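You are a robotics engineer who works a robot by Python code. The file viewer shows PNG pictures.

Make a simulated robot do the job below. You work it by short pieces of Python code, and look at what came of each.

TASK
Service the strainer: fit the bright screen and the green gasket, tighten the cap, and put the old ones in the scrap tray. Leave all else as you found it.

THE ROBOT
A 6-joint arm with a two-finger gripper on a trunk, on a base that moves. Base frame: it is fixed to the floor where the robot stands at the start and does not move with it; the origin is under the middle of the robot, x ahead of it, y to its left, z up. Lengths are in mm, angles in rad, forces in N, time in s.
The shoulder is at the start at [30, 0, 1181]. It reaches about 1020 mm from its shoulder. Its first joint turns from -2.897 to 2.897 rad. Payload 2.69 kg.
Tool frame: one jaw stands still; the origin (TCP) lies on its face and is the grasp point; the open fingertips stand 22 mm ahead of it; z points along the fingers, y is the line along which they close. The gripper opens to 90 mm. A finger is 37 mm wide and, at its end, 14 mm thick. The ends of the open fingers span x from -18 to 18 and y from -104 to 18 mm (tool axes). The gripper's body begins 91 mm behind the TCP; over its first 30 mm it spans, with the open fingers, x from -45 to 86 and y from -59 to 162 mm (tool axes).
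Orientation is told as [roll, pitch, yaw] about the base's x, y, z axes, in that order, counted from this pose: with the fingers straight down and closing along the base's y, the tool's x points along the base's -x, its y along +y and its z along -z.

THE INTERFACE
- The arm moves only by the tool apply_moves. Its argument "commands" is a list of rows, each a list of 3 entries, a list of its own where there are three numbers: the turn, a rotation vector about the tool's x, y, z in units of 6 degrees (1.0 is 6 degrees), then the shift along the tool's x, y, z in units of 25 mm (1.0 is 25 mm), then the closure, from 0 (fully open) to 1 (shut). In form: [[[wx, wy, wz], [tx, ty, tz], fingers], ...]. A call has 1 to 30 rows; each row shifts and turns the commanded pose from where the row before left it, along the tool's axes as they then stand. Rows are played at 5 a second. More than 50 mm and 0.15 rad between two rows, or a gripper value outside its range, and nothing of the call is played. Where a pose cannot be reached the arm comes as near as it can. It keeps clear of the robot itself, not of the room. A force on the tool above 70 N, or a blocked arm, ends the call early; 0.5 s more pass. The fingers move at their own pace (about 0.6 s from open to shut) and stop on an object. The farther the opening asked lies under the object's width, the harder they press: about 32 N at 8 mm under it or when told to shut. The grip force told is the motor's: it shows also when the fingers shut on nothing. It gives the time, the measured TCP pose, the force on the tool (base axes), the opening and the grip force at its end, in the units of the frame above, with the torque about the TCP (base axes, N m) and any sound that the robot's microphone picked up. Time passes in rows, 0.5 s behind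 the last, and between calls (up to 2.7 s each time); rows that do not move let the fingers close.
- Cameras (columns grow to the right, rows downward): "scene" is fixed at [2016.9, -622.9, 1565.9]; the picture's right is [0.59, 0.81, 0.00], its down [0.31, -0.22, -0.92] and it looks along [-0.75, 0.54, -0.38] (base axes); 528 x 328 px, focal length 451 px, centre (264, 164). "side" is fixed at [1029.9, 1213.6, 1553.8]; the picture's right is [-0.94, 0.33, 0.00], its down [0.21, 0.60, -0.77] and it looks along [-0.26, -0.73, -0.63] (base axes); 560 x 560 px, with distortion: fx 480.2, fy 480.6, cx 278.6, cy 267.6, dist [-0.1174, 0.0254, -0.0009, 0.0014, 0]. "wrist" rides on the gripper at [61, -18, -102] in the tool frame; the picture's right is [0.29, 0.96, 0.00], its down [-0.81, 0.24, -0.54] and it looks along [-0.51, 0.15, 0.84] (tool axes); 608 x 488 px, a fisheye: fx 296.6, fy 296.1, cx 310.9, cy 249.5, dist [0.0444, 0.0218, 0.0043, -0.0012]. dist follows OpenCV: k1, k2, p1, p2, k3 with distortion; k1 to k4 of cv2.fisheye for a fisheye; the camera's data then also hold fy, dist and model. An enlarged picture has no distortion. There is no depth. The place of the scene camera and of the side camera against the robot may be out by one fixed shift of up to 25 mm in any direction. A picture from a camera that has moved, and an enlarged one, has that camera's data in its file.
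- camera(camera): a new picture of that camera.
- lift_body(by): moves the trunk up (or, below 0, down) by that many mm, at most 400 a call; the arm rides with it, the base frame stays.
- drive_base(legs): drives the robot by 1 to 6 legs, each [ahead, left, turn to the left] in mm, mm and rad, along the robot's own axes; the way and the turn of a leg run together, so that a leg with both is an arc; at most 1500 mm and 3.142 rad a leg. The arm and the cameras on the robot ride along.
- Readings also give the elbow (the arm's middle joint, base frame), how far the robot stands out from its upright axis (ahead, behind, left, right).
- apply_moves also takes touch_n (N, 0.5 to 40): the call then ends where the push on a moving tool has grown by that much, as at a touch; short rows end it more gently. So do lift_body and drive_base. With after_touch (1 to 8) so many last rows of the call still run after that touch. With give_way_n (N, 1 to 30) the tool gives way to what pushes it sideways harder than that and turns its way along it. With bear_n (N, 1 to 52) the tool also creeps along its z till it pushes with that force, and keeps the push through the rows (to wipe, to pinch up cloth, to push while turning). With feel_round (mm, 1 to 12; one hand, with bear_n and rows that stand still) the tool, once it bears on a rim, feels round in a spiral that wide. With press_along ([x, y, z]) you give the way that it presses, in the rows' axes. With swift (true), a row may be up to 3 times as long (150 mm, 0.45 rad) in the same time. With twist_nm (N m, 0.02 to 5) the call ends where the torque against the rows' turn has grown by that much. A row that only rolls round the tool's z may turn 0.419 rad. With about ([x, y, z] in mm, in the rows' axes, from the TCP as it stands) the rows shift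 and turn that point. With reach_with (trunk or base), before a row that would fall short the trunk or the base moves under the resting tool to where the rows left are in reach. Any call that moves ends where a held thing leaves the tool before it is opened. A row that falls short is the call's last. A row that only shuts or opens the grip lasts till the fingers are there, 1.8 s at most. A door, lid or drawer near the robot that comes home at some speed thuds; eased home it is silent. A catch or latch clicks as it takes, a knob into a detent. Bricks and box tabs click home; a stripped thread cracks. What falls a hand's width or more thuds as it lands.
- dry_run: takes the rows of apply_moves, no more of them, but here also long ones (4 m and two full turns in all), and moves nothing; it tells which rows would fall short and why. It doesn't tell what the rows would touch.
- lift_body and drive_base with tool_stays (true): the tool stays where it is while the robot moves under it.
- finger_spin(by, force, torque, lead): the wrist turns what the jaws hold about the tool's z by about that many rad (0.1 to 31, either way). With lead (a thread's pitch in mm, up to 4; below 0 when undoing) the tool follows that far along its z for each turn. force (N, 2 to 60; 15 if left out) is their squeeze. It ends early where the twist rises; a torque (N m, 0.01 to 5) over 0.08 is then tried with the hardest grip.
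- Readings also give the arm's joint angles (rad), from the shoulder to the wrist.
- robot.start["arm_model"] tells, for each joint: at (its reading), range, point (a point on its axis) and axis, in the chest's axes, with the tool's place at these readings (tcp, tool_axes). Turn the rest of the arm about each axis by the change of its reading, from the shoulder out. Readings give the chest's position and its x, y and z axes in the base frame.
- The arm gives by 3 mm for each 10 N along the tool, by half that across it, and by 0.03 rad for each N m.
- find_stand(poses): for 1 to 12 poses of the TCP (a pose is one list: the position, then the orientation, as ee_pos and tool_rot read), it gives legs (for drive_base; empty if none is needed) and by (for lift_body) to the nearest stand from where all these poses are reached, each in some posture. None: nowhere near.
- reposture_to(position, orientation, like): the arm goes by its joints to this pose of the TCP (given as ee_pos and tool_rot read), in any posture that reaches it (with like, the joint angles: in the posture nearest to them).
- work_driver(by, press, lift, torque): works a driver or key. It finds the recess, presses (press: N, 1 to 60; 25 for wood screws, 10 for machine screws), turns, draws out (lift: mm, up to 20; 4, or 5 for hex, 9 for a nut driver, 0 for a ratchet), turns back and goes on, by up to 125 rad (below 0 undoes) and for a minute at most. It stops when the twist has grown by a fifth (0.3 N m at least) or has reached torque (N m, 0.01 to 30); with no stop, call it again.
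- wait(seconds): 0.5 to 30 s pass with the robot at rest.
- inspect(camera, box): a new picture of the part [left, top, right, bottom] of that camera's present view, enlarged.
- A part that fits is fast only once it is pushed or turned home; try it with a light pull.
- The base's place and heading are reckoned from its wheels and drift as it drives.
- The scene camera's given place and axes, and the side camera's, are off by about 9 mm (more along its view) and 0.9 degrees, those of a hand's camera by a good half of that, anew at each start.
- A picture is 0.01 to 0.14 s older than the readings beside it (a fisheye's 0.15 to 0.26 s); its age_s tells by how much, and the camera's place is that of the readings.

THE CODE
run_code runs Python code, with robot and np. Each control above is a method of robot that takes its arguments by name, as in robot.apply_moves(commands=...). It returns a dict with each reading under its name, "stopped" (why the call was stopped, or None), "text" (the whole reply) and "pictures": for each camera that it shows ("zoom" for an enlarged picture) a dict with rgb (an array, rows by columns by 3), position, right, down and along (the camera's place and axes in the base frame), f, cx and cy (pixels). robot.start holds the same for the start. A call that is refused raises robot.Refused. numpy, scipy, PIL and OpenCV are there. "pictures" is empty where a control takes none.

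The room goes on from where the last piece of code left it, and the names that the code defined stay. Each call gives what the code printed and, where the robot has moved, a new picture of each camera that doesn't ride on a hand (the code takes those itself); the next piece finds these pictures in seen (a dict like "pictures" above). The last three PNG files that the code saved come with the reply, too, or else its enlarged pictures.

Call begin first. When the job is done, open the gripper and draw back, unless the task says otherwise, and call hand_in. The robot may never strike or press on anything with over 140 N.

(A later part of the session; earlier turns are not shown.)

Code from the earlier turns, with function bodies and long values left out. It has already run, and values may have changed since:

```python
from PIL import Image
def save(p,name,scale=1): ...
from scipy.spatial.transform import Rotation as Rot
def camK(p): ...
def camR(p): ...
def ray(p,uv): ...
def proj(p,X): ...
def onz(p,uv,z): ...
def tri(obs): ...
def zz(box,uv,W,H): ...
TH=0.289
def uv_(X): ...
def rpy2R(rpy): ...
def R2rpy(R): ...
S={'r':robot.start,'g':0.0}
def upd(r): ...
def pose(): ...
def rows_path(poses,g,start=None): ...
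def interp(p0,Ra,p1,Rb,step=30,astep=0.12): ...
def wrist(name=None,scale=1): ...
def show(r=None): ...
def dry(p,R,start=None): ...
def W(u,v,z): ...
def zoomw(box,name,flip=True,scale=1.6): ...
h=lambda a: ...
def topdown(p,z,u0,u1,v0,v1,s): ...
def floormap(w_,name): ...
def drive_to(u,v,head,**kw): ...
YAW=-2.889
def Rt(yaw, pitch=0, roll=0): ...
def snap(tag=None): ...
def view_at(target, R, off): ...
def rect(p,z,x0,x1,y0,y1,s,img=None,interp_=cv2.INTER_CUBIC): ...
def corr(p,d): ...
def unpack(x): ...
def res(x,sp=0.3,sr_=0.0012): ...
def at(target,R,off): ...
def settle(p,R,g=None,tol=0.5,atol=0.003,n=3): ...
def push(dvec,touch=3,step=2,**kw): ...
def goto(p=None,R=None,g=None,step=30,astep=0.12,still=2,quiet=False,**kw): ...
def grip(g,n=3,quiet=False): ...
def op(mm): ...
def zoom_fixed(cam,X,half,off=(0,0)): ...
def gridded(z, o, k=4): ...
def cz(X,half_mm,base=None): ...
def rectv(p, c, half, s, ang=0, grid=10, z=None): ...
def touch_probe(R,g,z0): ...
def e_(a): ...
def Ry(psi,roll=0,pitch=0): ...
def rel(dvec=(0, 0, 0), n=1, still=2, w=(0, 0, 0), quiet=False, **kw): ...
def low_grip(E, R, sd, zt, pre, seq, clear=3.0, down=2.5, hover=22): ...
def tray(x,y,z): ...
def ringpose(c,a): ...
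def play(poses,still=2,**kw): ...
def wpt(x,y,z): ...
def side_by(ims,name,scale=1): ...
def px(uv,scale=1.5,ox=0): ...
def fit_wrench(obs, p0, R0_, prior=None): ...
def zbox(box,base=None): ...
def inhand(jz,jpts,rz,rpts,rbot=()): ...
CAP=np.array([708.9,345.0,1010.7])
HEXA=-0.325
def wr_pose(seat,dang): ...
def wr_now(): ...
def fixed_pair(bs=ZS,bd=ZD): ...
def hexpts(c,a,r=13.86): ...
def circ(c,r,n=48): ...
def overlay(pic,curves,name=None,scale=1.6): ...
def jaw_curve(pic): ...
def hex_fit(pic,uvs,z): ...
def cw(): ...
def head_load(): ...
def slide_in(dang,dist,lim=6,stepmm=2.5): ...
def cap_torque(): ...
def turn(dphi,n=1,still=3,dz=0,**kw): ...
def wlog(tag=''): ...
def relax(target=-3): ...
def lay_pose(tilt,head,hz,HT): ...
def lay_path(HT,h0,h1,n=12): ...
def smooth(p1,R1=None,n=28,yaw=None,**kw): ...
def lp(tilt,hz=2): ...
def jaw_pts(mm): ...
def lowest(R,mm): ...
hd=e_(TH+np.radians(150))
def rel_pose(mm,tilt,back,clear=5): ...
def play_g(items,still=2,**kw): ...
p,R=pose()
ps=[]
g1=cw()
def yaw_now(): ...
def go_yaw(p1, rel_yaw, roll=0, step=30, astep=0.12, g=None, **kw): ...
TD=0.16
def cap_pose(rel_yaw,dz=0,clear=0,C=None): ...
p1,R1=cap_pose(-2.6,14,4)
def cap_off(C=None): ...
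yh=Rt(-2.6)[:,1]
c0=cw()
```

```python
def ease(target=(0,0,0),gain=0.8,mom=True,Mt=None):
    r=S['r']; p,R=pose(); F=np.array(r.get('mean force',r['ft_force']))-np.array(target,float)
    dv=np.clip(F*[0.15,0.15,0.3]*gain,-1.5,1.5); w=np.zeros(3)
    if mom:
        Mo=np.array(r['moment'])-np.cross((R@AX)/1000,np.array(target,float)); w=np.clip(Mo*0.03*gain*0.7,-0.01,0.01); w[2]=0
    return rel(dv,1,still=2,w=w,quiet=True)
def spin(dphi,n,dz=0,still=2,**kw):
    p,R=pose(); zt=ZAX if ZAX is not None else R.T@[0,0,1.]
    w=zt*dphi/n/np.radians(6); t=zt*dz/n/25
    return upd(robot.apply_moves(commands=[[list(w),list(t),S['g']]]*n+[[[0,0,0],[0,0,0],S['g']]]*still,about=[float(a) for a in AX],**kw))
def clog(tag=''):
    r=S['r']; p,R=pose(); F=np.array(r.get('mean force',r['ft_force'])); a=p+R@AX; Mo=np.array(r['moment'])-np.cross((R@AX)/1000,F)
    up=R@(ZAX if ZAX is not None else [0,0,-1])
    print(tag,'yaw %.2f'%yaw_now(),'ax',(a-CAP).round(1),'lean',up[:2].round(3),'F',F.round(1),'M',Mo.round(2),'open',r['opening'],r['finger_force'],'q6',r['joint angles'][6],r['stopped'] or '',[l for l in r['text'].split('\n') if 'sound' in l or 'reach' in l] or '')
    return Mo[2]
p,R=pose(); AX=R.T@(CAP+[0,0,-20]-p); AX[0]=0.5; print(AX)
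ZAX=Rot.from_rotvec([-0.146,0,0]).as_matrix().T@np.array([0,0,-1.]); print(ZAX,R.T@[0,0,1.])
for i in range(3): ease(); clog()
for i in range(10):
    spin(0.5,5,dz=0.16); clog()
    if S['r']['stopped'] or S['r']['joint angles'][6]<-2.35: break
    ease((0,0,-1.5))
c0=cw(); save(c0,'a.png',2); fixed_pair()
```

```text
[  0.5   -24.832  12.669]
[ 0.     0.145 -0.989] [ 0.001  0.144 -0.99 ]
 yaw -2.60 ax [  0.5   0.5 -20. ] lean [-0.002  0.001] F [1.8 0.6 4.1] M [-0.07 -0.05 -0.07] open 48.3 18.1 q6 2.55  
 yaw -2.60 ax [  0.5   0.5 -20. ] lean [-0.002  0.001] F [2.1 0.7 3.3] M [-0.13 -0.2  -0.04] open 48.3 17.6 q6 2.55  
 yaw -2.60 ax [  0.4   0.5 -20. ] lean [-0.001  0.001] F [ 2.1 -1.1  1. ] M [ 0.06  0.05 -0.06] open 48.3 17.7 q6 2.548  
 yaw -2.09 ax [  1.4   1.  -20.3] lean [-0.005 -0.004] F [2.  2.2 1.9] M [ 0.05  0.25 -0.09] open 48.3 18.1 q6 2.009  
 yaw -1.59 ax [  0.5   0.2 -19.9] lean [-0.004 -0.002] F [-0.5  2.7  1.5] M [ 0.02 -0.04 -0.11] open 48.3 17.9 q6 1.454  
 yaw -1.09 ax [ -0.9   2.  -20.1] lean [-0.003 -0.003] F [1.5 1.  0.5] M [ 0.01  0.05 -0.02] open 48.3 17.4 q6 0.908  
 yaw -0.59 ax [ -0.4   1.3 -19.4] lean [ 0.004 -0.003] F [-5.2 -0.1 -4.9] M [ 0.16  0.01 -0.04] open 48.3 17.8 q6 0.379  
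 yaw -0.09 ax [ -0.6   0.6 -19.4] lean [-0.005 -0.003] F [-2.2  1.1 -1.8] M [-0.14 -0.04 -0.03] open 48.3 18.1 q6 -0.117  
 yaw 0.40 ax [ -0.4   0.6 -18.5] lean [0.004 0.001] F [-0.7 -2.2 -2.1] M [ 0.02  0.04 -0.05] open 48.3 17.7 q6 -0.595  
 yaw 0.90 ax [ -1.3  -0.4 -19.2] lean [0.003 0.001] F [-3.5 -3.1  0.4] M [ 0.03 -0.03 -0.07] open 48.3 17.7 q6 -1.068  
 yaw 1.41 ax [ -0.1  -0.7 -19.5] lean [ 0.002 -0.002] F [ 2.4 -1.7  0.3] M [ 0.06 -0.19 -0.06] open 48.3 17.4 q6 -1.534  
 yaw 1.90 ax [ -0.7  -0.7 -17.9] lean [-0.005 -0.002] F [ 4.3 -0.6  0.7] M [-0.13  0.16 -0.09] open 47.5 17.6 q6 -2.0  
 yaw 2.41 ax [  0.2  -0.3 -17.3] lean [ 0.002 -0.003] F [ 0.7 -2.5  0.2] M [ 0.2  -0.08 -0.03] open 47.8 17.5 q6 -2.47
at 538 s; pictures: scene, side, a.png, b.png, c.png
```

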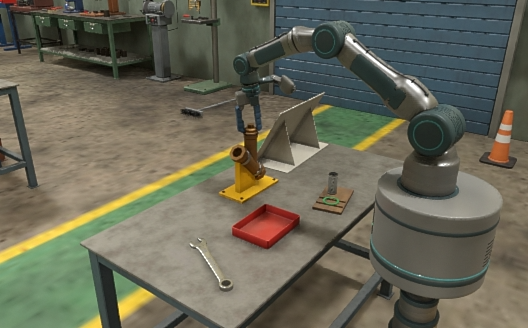

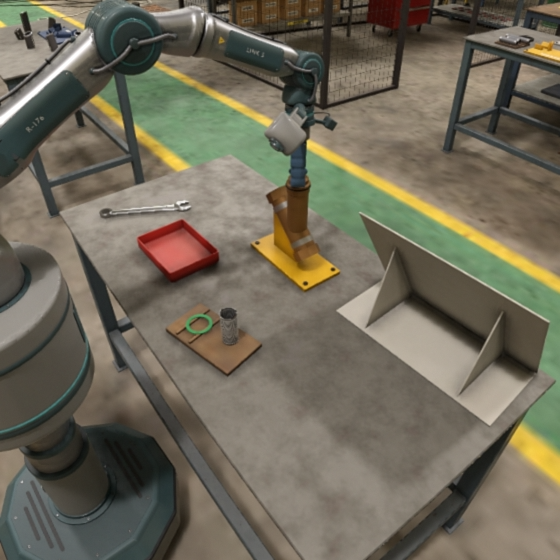

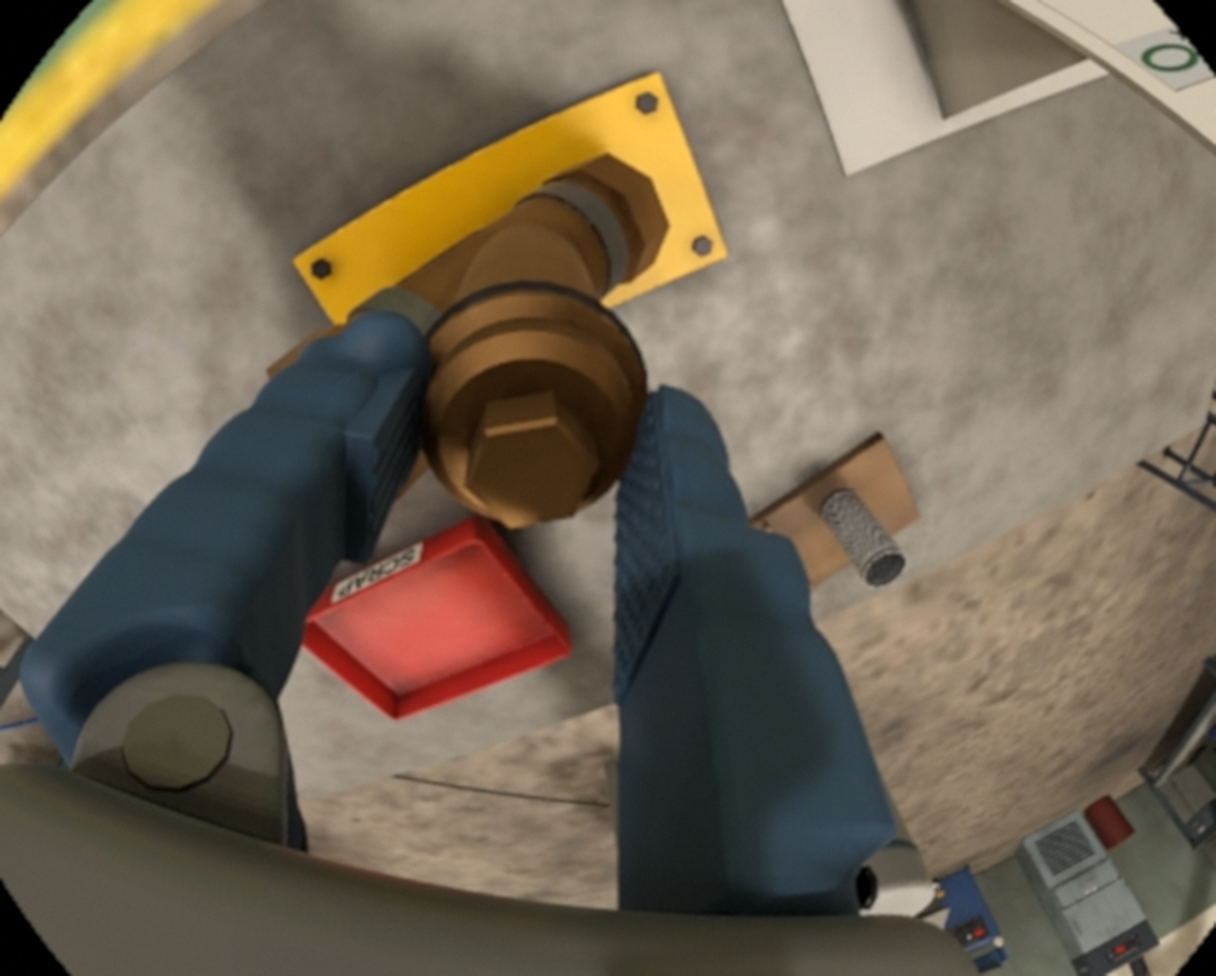

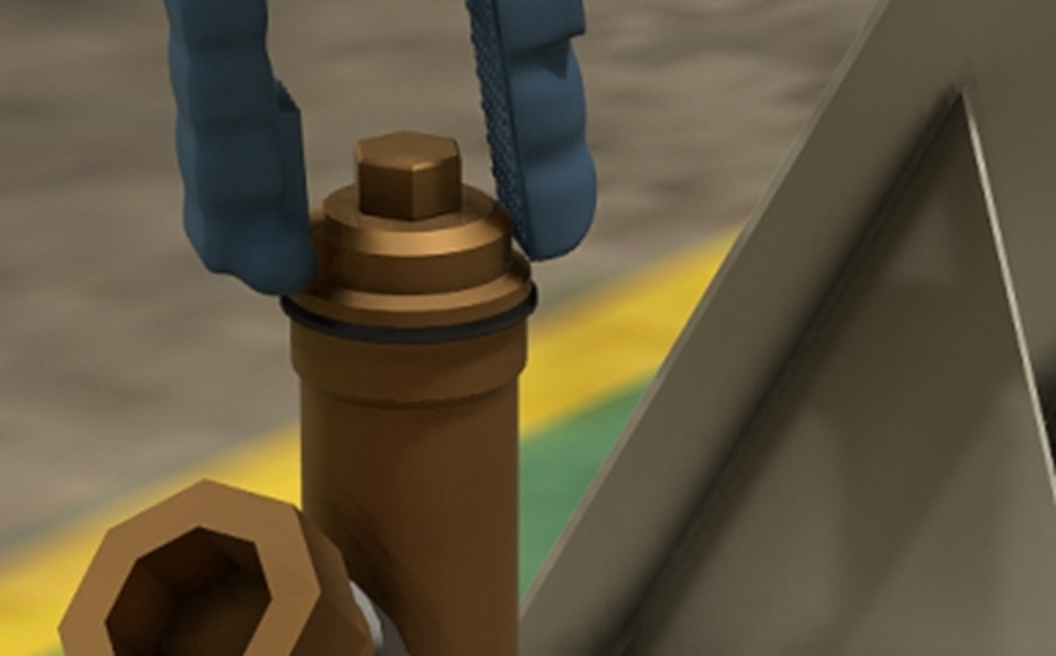

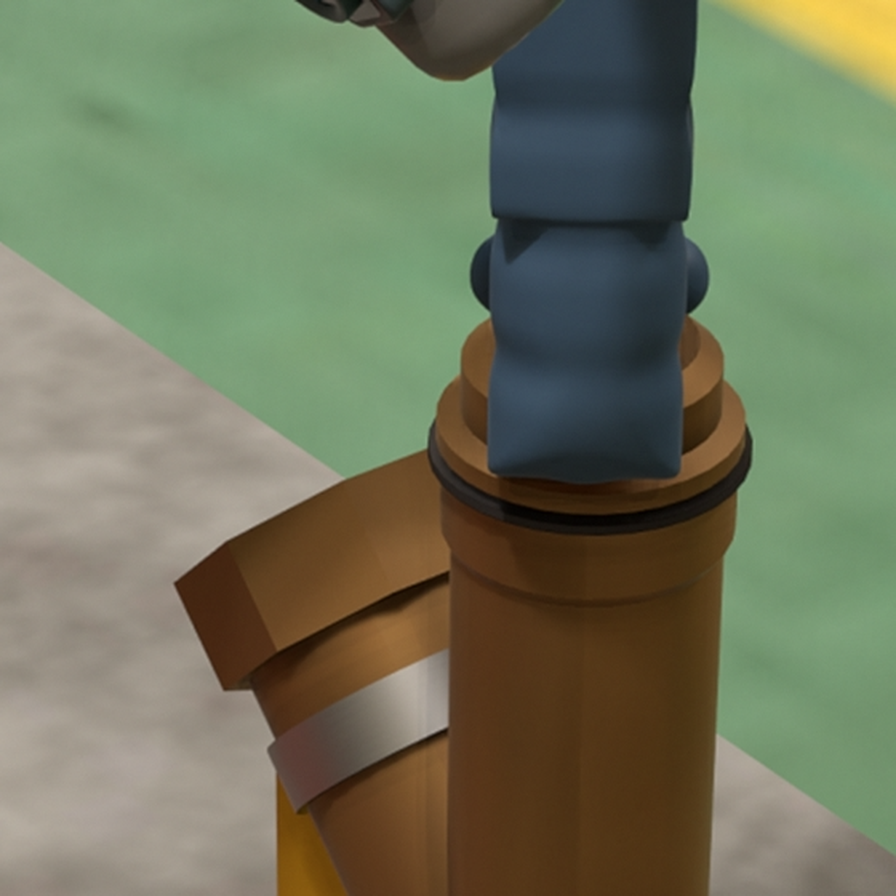

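```python
for i in range(4):
    rel([0,0,0.9],1,still=3,quiet=True); clog()
    if S['r']['mean force'][2]<-5.5: break
fixed_pair()
```

```text
yaw 2.41 ax [  0.2  -0.4 -17.3] lean [-0.    -0.002] F [ 1.1 -2.2 -3.1] M [ 0.12 -0.04 -0.01] open 47.8 17.8 q6 -2.47  
 yaw 2.41 ax [  0.3  -0.3 -17.3] lean [-0.002 -0.001] F [ 0.9 -2.6 -5.2] M [ 0.08 -0.05  0.  ] open 47.8 18.0 q6 -2.471  
 yaw 2.41 ax [  0.3  -0.3 -17.3] lean [-0.002 -0.001] F [ 0.5 -3.  -7.5] M [-0.12  0.03  0.01] open 47.8 17.7 q6 -2.471
at 540 s; pictures: scene, side, b.png, c.png
```

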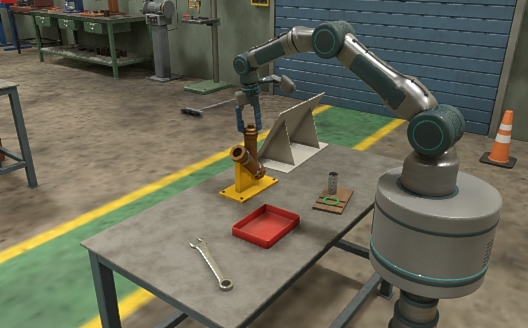

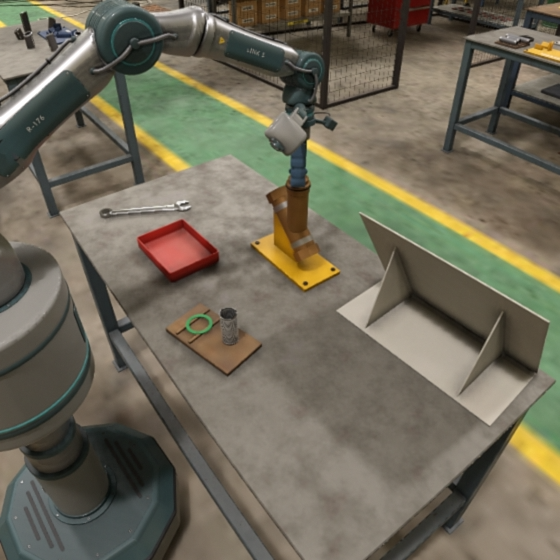

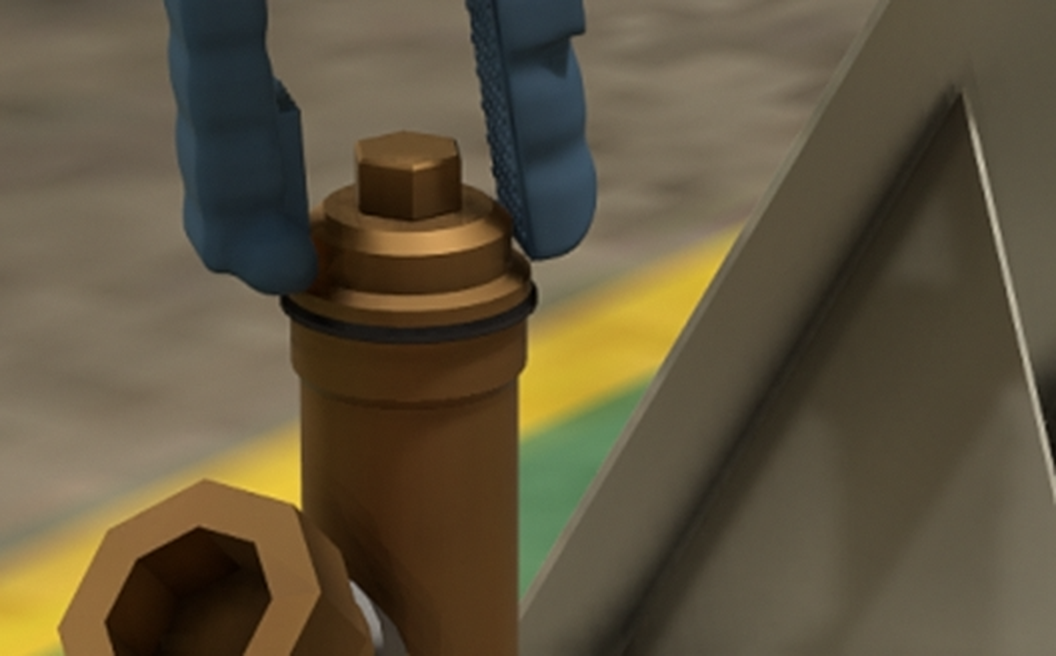

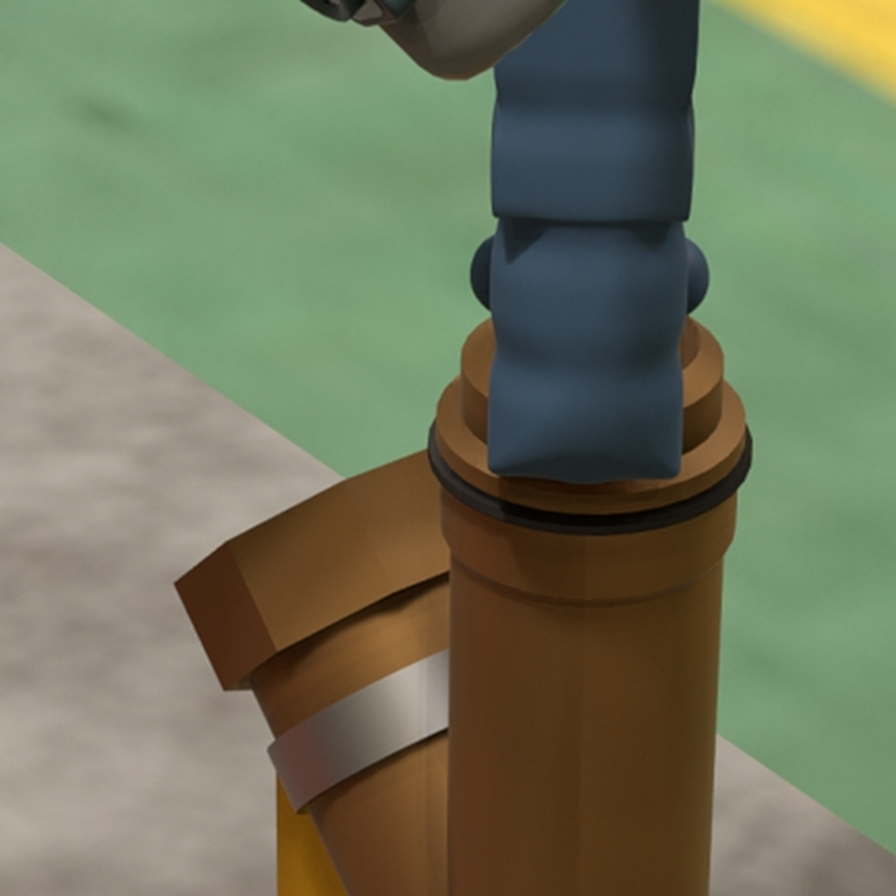

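```python
TD=0.146
def cap_grip_pose(y,rise,clear=0,up=0,C=None):
    C=CAP if C is None else C
    R=Rt(y,0,-TD); return at(C+[0,0,-20+rise+up]+clear*Rt(y)[:,1],R,AX),R
def release_cap():
    ease(); grip(op(52),2,quiet=True); grip(op(59),2,quiet=True); rel(4*Rt(yaw_now())[:,1]+[0,0,6],2,quiet=True)
def swing(y1,rise):
    y0=yaw_now(); n=int(np.ceil(abs(y1-y0)/0.135))
    play([cap_grip_pose(y0+(y1-y0)*t,rise,4.5,6) for t in np.linspace(0,1,n+1)[1:]])
def take_cap(y,rise,sq=43,C=None):
    p1,R1=cap_grip_pose(y,rise,2.5,3,C); goto(p1,R1,quiet=True)
    p1,R1=cap_grip_pose(y,rise,0.3,-0.3,C); goto(p1,R1,step=2,quiet=True)
    for mm in (53,49,sq): grip(op(mm),3,quiet=True)
    clog('gripped')
RISE=2.5
release_cap(); swing(-2.6,RISE); take_cap(-2.6,RISE)
def unscrew(pull=-4):
    for i in range(2): ease((0,0,pull))
    for i in range(10):
        z0=(pose()[0]+pose()[1]@AX)[2]
        spin(0.5,5,dz=0.2); clog()
        if S['r']['stopped'] or S['r']['joint angles'][6]<-2.35: break
        ease((0,0,pull))
        if (pose()[0]+pose()[1]@AX)[2]-CAP[2]+20>RISE+6: print('free?'); break
unscrew()
fixed_pair()
```

```text
t 552.7 pos [690.3, 365.1, 1012.6] rot [0.142, 0.006, 0.788] F [-0.4, 0.1, 0.5] M [0.0, 0.02, -0.01] open 58.8 ff 0.0 q [0.122, 0.89, 0.0, 1.129, -0.126, 1.03, 2.545]  ['mean force: [0.26, 0.61, 0.14]']
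gripped yaw -2.60 ax [  1.4  -1.2 -17.2] lean [-0.003 -0.006] F [-3.3  2.8  2.7] M [-0.15 -0.16  0.05] open 47.5 18.3 q6 2.56  
 yaw -2.10 ax [  0.7   1.  -16.7] lean [ 0.    -0.006] F [-3.8  2.8 -2.4] M [ 0.1   0.17 -0.05] open 47.5 18.2 q6 2.021  
 yaw -1.60 ax [ -0.6   0.8 -15.5] lean [ 0.004 -0.001] F [-1.2  2.8 -4.1] M [0.02 0.15 0.02] open 47.5 18.2 q6 1.457  
 yaw -1.10 ax [ -1.3   2.2 -15.9] lean [ 0.009 -0.004] F [-3.7  4.1 -2.2] M [-0.03  0.04 -0.02] open 47.5 18.1 q6 0.913  
 yaw -0.60 ax [ -1.6   1.6 -16.4] lean [ 0.005 -0.002] F [-3.8  3.8 -2.5] M [-0.12  0.09 -0.04] open 47.5 18.4 q6 0.382  
 yaw -0.10 ax [ -2.4   1.4 -16.9] lean [0.008 0.   ] F [-4.7  1.1 -2.3] M [-0.16 -0.02 -0.07] open 47.5 18.0 q6 -0.113  
 yaw 0.40 ax [ -2.7  -0.4 -16.8] lean [0.009 0.001] F [-6.  -0.5 -3.2] M [-0.19 -0.1  -0.06] open 47.5 18.0 q6 -0.597  
 yaw 0.91 ax [ -2.1  -0.1 -16.1] lean [0.01  0.011] F [-5.6 -5.5 -3. ] M [-0.03  0.    0.01] open 47.5 18.0 q6 -1.077  
 yaw 1.40 ax [ -2.  -2. -16.] lean [0.009 0.005] F [-3.4 -4.5 -0.2] M [-0.04 -0.2  -0.04] open 47.5 18.1 q6 -1.532  
 yaw 1.90 ax [  0.5  -0.7 -14.4] lean [0.006 0.   ] F [ 1.9 -2.5 -4.2] M [-0.07  0.03 -0.04] open 47.5 17.6 q6 -2.0  
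 yaw 2.41 ax [  0.7  -1.8 -14.5] lean [0.006 0.001] F [ 2.5 -2.1 -4.6] M [ 0.05 -0.08 -0.06] open 47.5 17.8 q6 -2.471
at 581 s; pictures: scene, side, b.png, c.png
```

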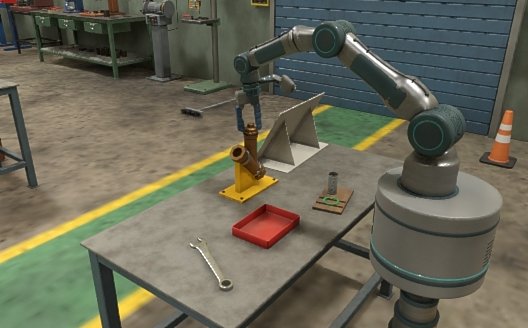

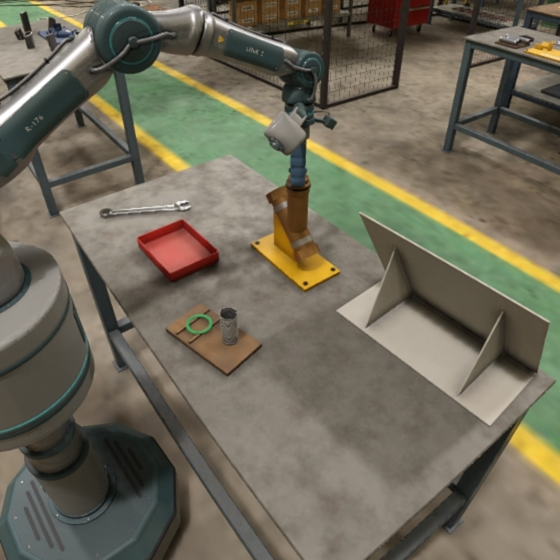

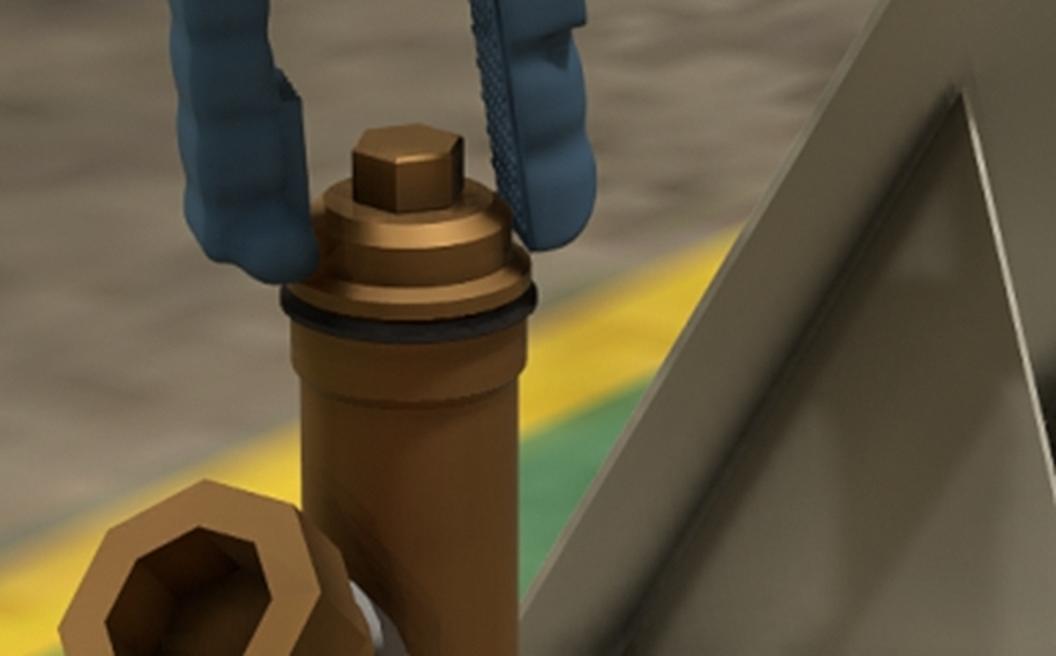

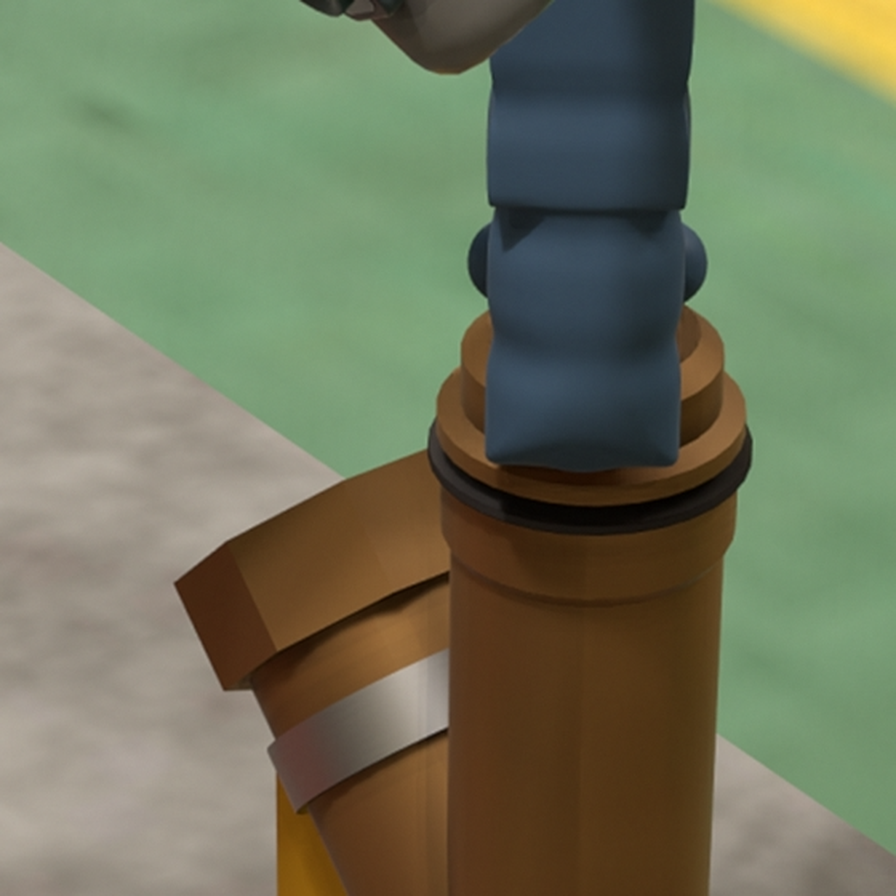

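```python
upd(robot.wait(seconds=0.5)); clog('now')
RISE=4.6
release_cap(); swing(-2.6,RISE); take_cap(-2.6,RISE); unscrew()
fixed_pair()
```

```text
now yaw 2.41 ax [  0.7  -1.8 -14.5] lean [0.007 0.001] F [ 3.  -1.6 -4.5] M [ 0.07 -0.07 -0.04] open 47.5 17.9 q6 -2.471  
t 593.4 pos [689.2, 364.6, 1017.1] rot [0.153, 0.012, 0.795] F [-0.4, -0.5, -0.3] M [0.0, -0.02, -0.02] open 59.1 ff 0.1 q [0.119, 0.883, 0.0, 1.133, -0.136, 1.023, 2.545]  ['mean force: [0.17, 0.14, -0.13]']
gripped yaw -2.60 ax [  0.   -2.  -14.7] lean [-0.004 -0.002] F [ 2.  -1.   0.7] M [-0.08 -0.13  0.01] open 47.7 15.8 q6 2.548  
 yaw -2.10 ax [  0.3   0.  -13.8] lean [-0.007  0.001] F [ 1.6 -0.1 -3.4] M [-0.02  0.01 -0.07] open 47.7 15.8 q6 2.014  
 yaw -1.60 ax [  0.4  -1.  -13.2] lean [-0.004  0.   ] F [ 0.2  0.7 -2.8] M [ 0.   -0.11  0.05] open 47.2 15.4 q6 1.457  
 yaw -1.09 ax [  1.7  -0.1 -12.7] lean [-0.006 -0.   ] F [-1.8  0.2 -1.2] M [ 0.2  -0.17 -0.  ] open 47.2 15.3 q6 0.906  
 yaw -0.60 ax [  1.8   1.6 -12.7] lean [-0.006 -0.007] F [ 0.3  4.  -1.8] M [ 0.01  0.02 -0.03] open 47.2 15.4 q6 0.393  
 yaw -0.10 ax [  0.2   0.4 -12.5] lean [-0.004 -0.011] F [ 0.8  3.6 -3.5] M [ 0.06  0.06 -0.06] open 47.2 14.8 q6 -0.101  
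 yaw 0.40 ax [ -1.1   0.5 -13. ] lean [-0.001 -0.009] F [-4.3  0.7 -3.3] M [ 0.06  0.08 -0.03] open 47.2 15.1 q6 -0.588  
 yaw 0.90 ax [ -1.9   2.1 -11.9] lean [-0.    -0.003] F [-5.1 -1.6 -5.1] M [ 0.04  0.07 -0.09] open 47.2 15.4 q6 -1.065  
 yaw 1.40 ax [ -1.5  -0.2 -10.6] lean [ 0.002 -0.006] F [-4.4 -1.4 -0.5] M [-0.02 -0.04 -0.07] open 47.2 15.5 q6 -1.527  
 yaw 1.90 ax [-1.6 -0.7 -9.9] lean [ 0.005 -0.006] F [-5.8 -1.5 -2.6] M [ 0.01 -0.   -0.05] open 47.2 14.4 q6 -1.998  
 yaw 2.40 ax [ -2.1  -1.4 -11.5] lean [ 0.004 -0.003] F [ 2.5 -3.2 -2.1] M [-0.2   0.01 -0.07] open 47.2 14.2 q6 -2.468
at 621 s; pictures: scene, side, b.png, c.png
```

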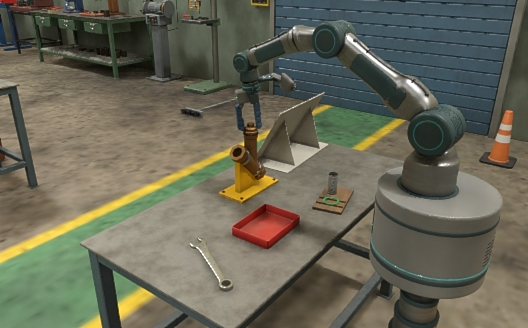

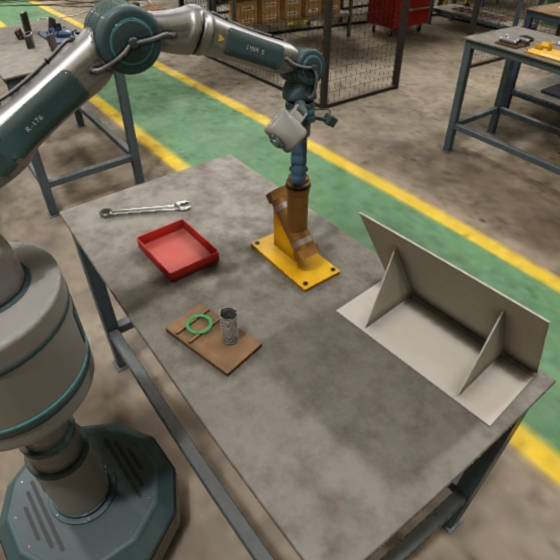

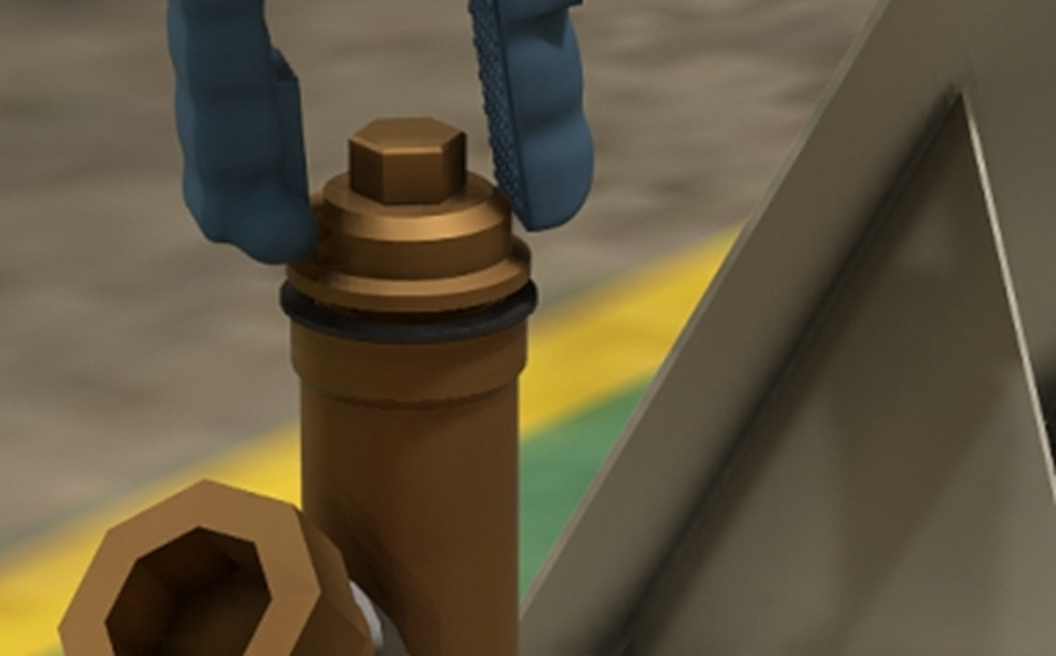

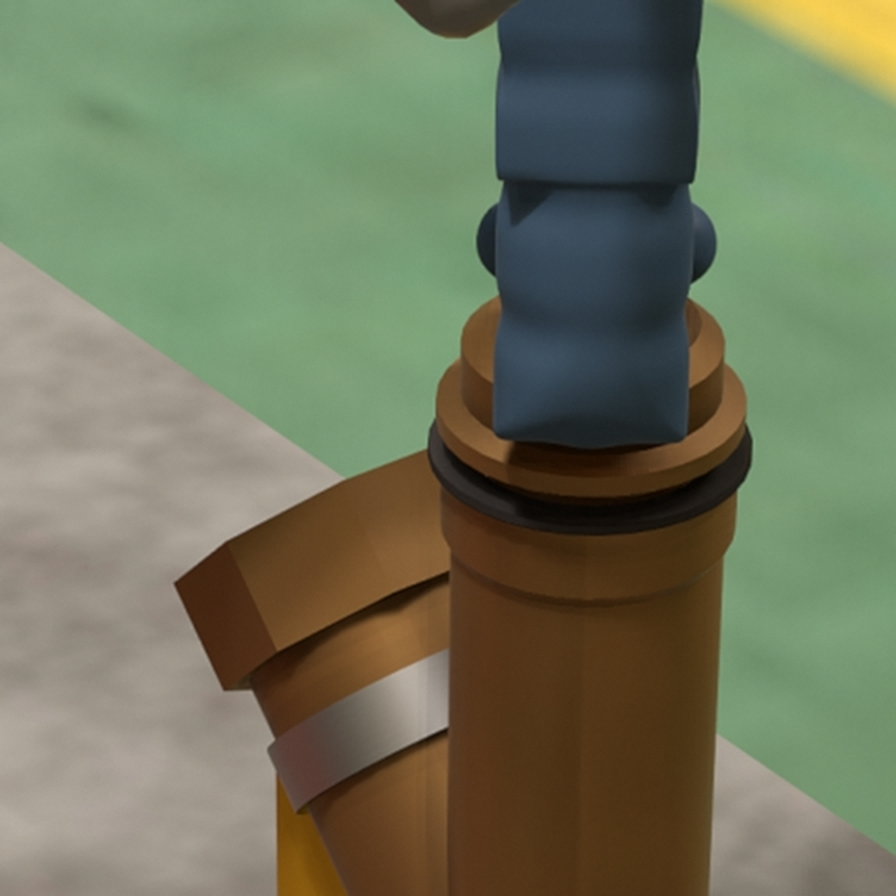

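```python
ease((0,0,-2)); clog()
for i in range(3):
    rel([0,0,1.0],1,still=2,quiet=True); clog('pull')
    if S['r']['mean force'][2]<-8: break
```

```text
yaw 2.40 ax [ -2.1  -1.5 -11.4] lean [0.002 0.001] F [ 3.  -2.5 -1.9] M [-0.05  0.03 -0.1 ] open 47.2 14.4 q6 -2.473  
pull yaw 2.41 ax [ -2.   -1.4 -11.5] lean [ 0.002 -0.002] F [-1.1 -3.2 -2.3] M [0.02 0.03 0.05] open 47.2 14.6 q6 -2.471  
pull yaw 2.41 ax [ -2.   -1.4 -11.4] lean [ 0.001 -0.004] F [-2.  -2.7 -5.3] M [-0.06  0.02 -0.01] open 47.2 14.7 q6 -2.47  
pull yaw 2.40 ax [ -1.9  -1.4 -11.2] lean [-0.    -0.009] F [-4.8 -2.7 -7.5] M [ 0.09  0.   -0.06] open 47.2 14.4 q6 -2.464
at 624 s; pictures: scene, side
```

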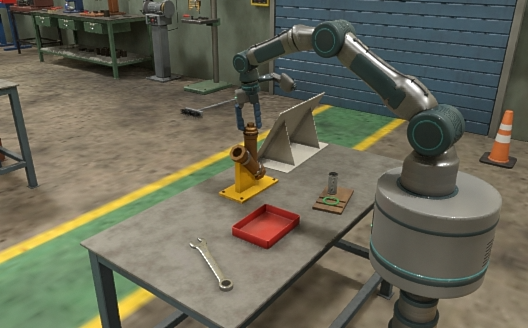

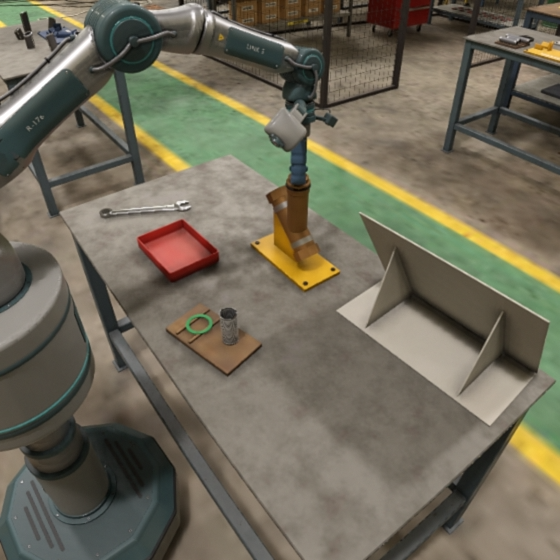

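```python
RISE=7.4
release_cap(); swing(-2.6,RISE); take_cap(-2.6,RISE); unscrew()
fixed_pair()
```

```text
t 636.8 pos [689.9, 365.7, 1019.1] rot [0.15, 0.008, 0.798] F [-0.6, -0.5, -0.9] M [-0.02, -0.01, -0.01] open 58.7 ff 0.1 q [0.122, 0.883, 0.0, 1.127, -0.131, 1.033, 2.536]  ['mean force: [-0.03, 0.07, 0.2]']
gripped yaw -2.59 ax [  1.4   0.8 -12.8] lean [-0.001  0.001] F [2.  0.1 0.4] M [ 0.01  0.05 -0.04] open 47.5 18.1 q6 2.541  
 yaw -2.10 ax [  1.6   0.7 -13.6] lean [-0.006  0.009] F [-0.3 -0.6 -0.2] M [-0.04 -0.06  0.01] open 47.5 18.1 q6 2.007  
 yaw -1.60 ax [  0.8   1.1 -11.3] lean [-0.01   0.005] F [ 1.7  2.2 -2.4] M [0.01 0.   0.03] open 47.5 17.8 q6 1.452  
 yaw -1.10 ax [ -0.1   1.7 -11.7] lean [-0.008  0.003] F [-0.6  4.1 -2.6] M [ 0.03 -0.04  0.01] open 47.5 17.4 q6 0.908  
 yaw -0.60 ax [ -0.7   1.1 -11.4] lean [-0.006  0.004] F [-3.1  3.1 -4.3] M [ 0.02 -0.05 -0.07] open 47.5 17.1 q6 0.382  
 yaw -0.10 ax [ -1.2   2.3 -10.5] lean [-0.002  0.003] F [-2.4  0.6 -2.2] M [ 0.03  0.05 -0.02] open 47.5 16.4 q6 -0.117  
 yaw 0.40 ax [-1.   0.8 -9.4] lean [-0.005  0.001] F [-3.   0.4 -2.9] M [-0.01  0.06  0.01] open 47.5 16.7 q6 -0.595  
 yaw 0.91 ax [-1.5  1.1 -9.9] lean [-0.003  0.003] F [-1.9 -2.  -0.1] M [-0.02  0.    0.  ] open 47.5 15.8 q6 -1.07  
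 yaw 1.41 ax [-1.  -0.4 -8.3] lean [0.002 0.   ] F [-1.9 -2.6 -1.6] M [-0.02  0.02  0.02] open 47.5 16.4 q6 -1.538  
 yaw 1.91 ax [-1.8  0.1 -6.9] lean [0.001 0.006] F [-1.2 -3.3 -2.2] M [-0.03  0.03  0.02] open 47.5 16.3 q6 -2.012  
 yaw 2.40 ax [-2.3  0.3 -7. ] lean [0.004 0.007] F [-3.4 -2.5 -1.7] M [-0.01  0.01  0.01] open 46.1 12.3 q6 -2.478
at 664 s; pictures: scene, side, b.png, c.png
```

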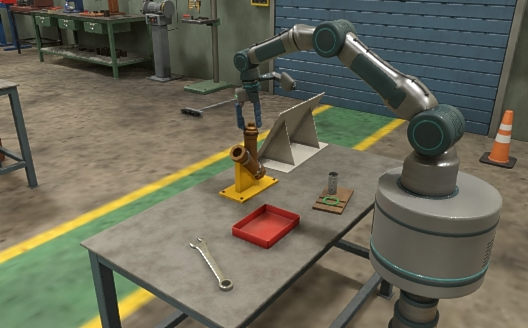

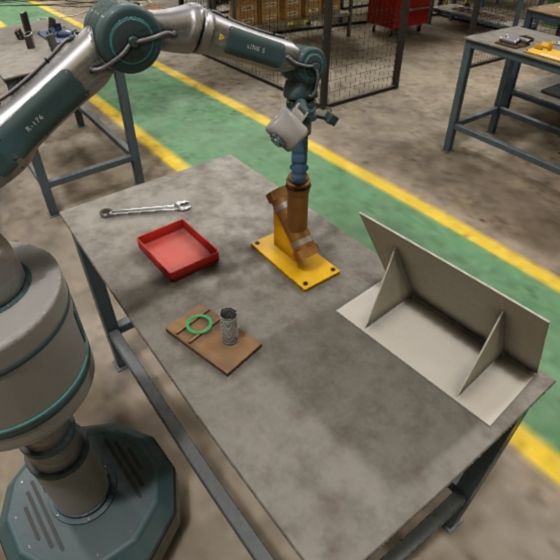

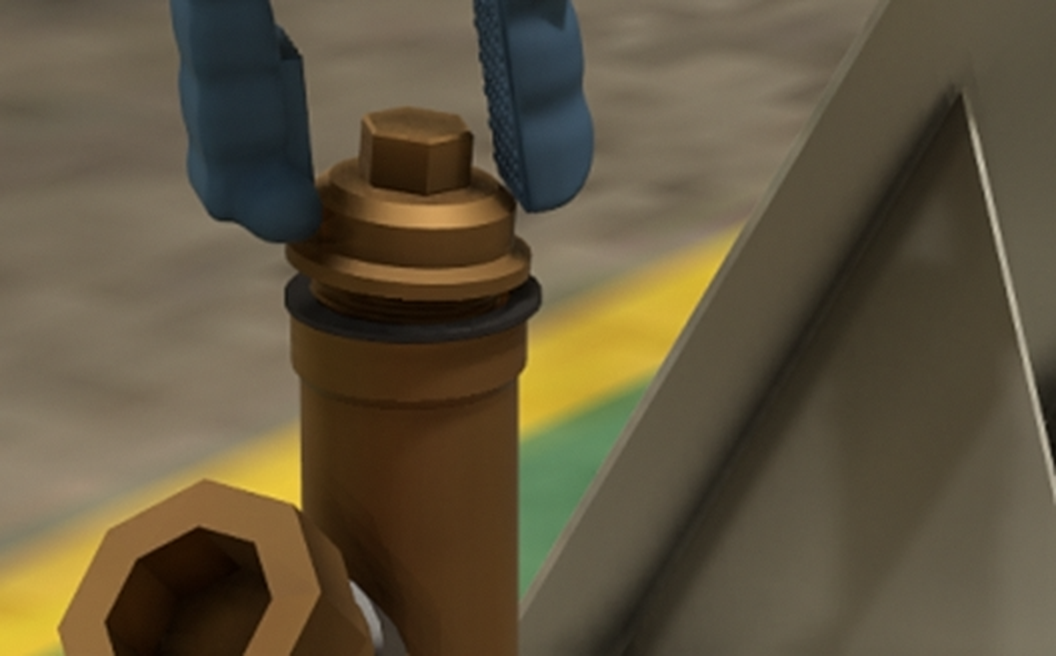

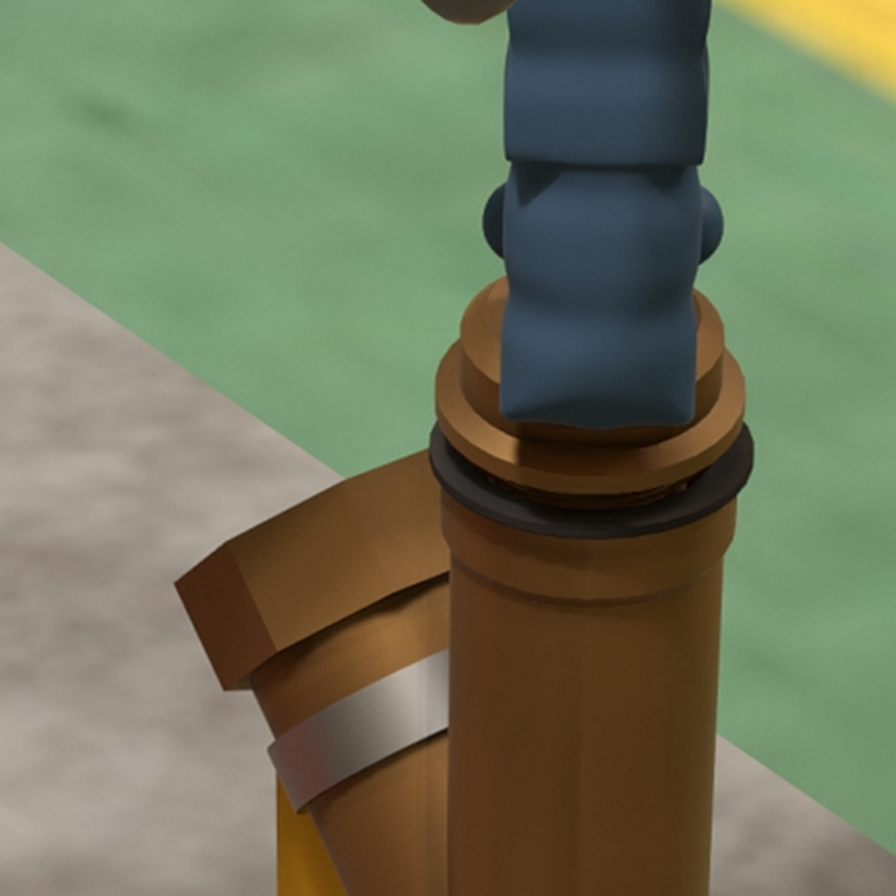

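```python
RISE=8.6
release_cap(); swing(-2.0,RISE); take_cap(-2.0,RISE,sq=41)
ease(); ease(); clog()
fixed_pair(); Image.open('b.png').save('a.png')
for i in range(4):
    rel([0,0,1.0],1,still=2,quiet=True); clog('pull')
    if S['r']['mean force'][2]<-6: break
fixed_pair()
```

```text
t 675.3 pos [681.3, 351.3, 1021.4] rot [0.146, -0.005, 1.395] F [0.1, -0.3, 0.2] M [0.01, 0.02, 0.04] open 58.7 ff 0.0 q [0.126, 0.88, 0.0, 1.126, -0.056, 0.995, 1.899]  ['mean force: [0.13, -0.22, -0.03]']
gripped yaw -2.01 ax [ -0.1  -1.5 -10.5] lean [0.003 0.003] F [ 4.3 -0.4 -0.4] M [ 0.01 -0.03 -0.03] open 47.5 24.9 q6 1.909  
 yaw -2.00 ax [ -0.1  -1.4 -10.5] lean [-0.     0.004] F [ 4.3 -0.1  0. ] M [-0.04  0.02  0.  ] open 47.5 24.7 q6 1.908  
pull yaw -2.00 ax [ -0.   -1.5 -10.1] lean [0.001 0.004] F [ 3.   1.5 -1.6] M [-0.02  0.   -0.02] open 47.5 25.2 q6 1.909  
pull yaw -2.00 ax [-0.7 -1.8 -8.3] lean [0.005 0.005] F [-0.   0.5 -1.6] M [0.03 0.02 0.03] open 47.5 24.8 q6 1.909  
pull yaw -2.00 ax [-1.2 -2.9 -7.2] lean [0.004 0.003] F [ 0.4  0.1 -1.9] M [-0.04 -0.01 -0.  ] open 47.5 25.3 q6 1.909  
pull yaw -2.00 ax [ 0.3 -2.6 -7. ] lean [0.005 0.003] F [-0.2  0.  -1.8] M [-0.03 -0.    0.01] open 47.5 24.6 q6 1.911
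at 684 s; pictures: scene, side, a.png, b.png, c.png
```

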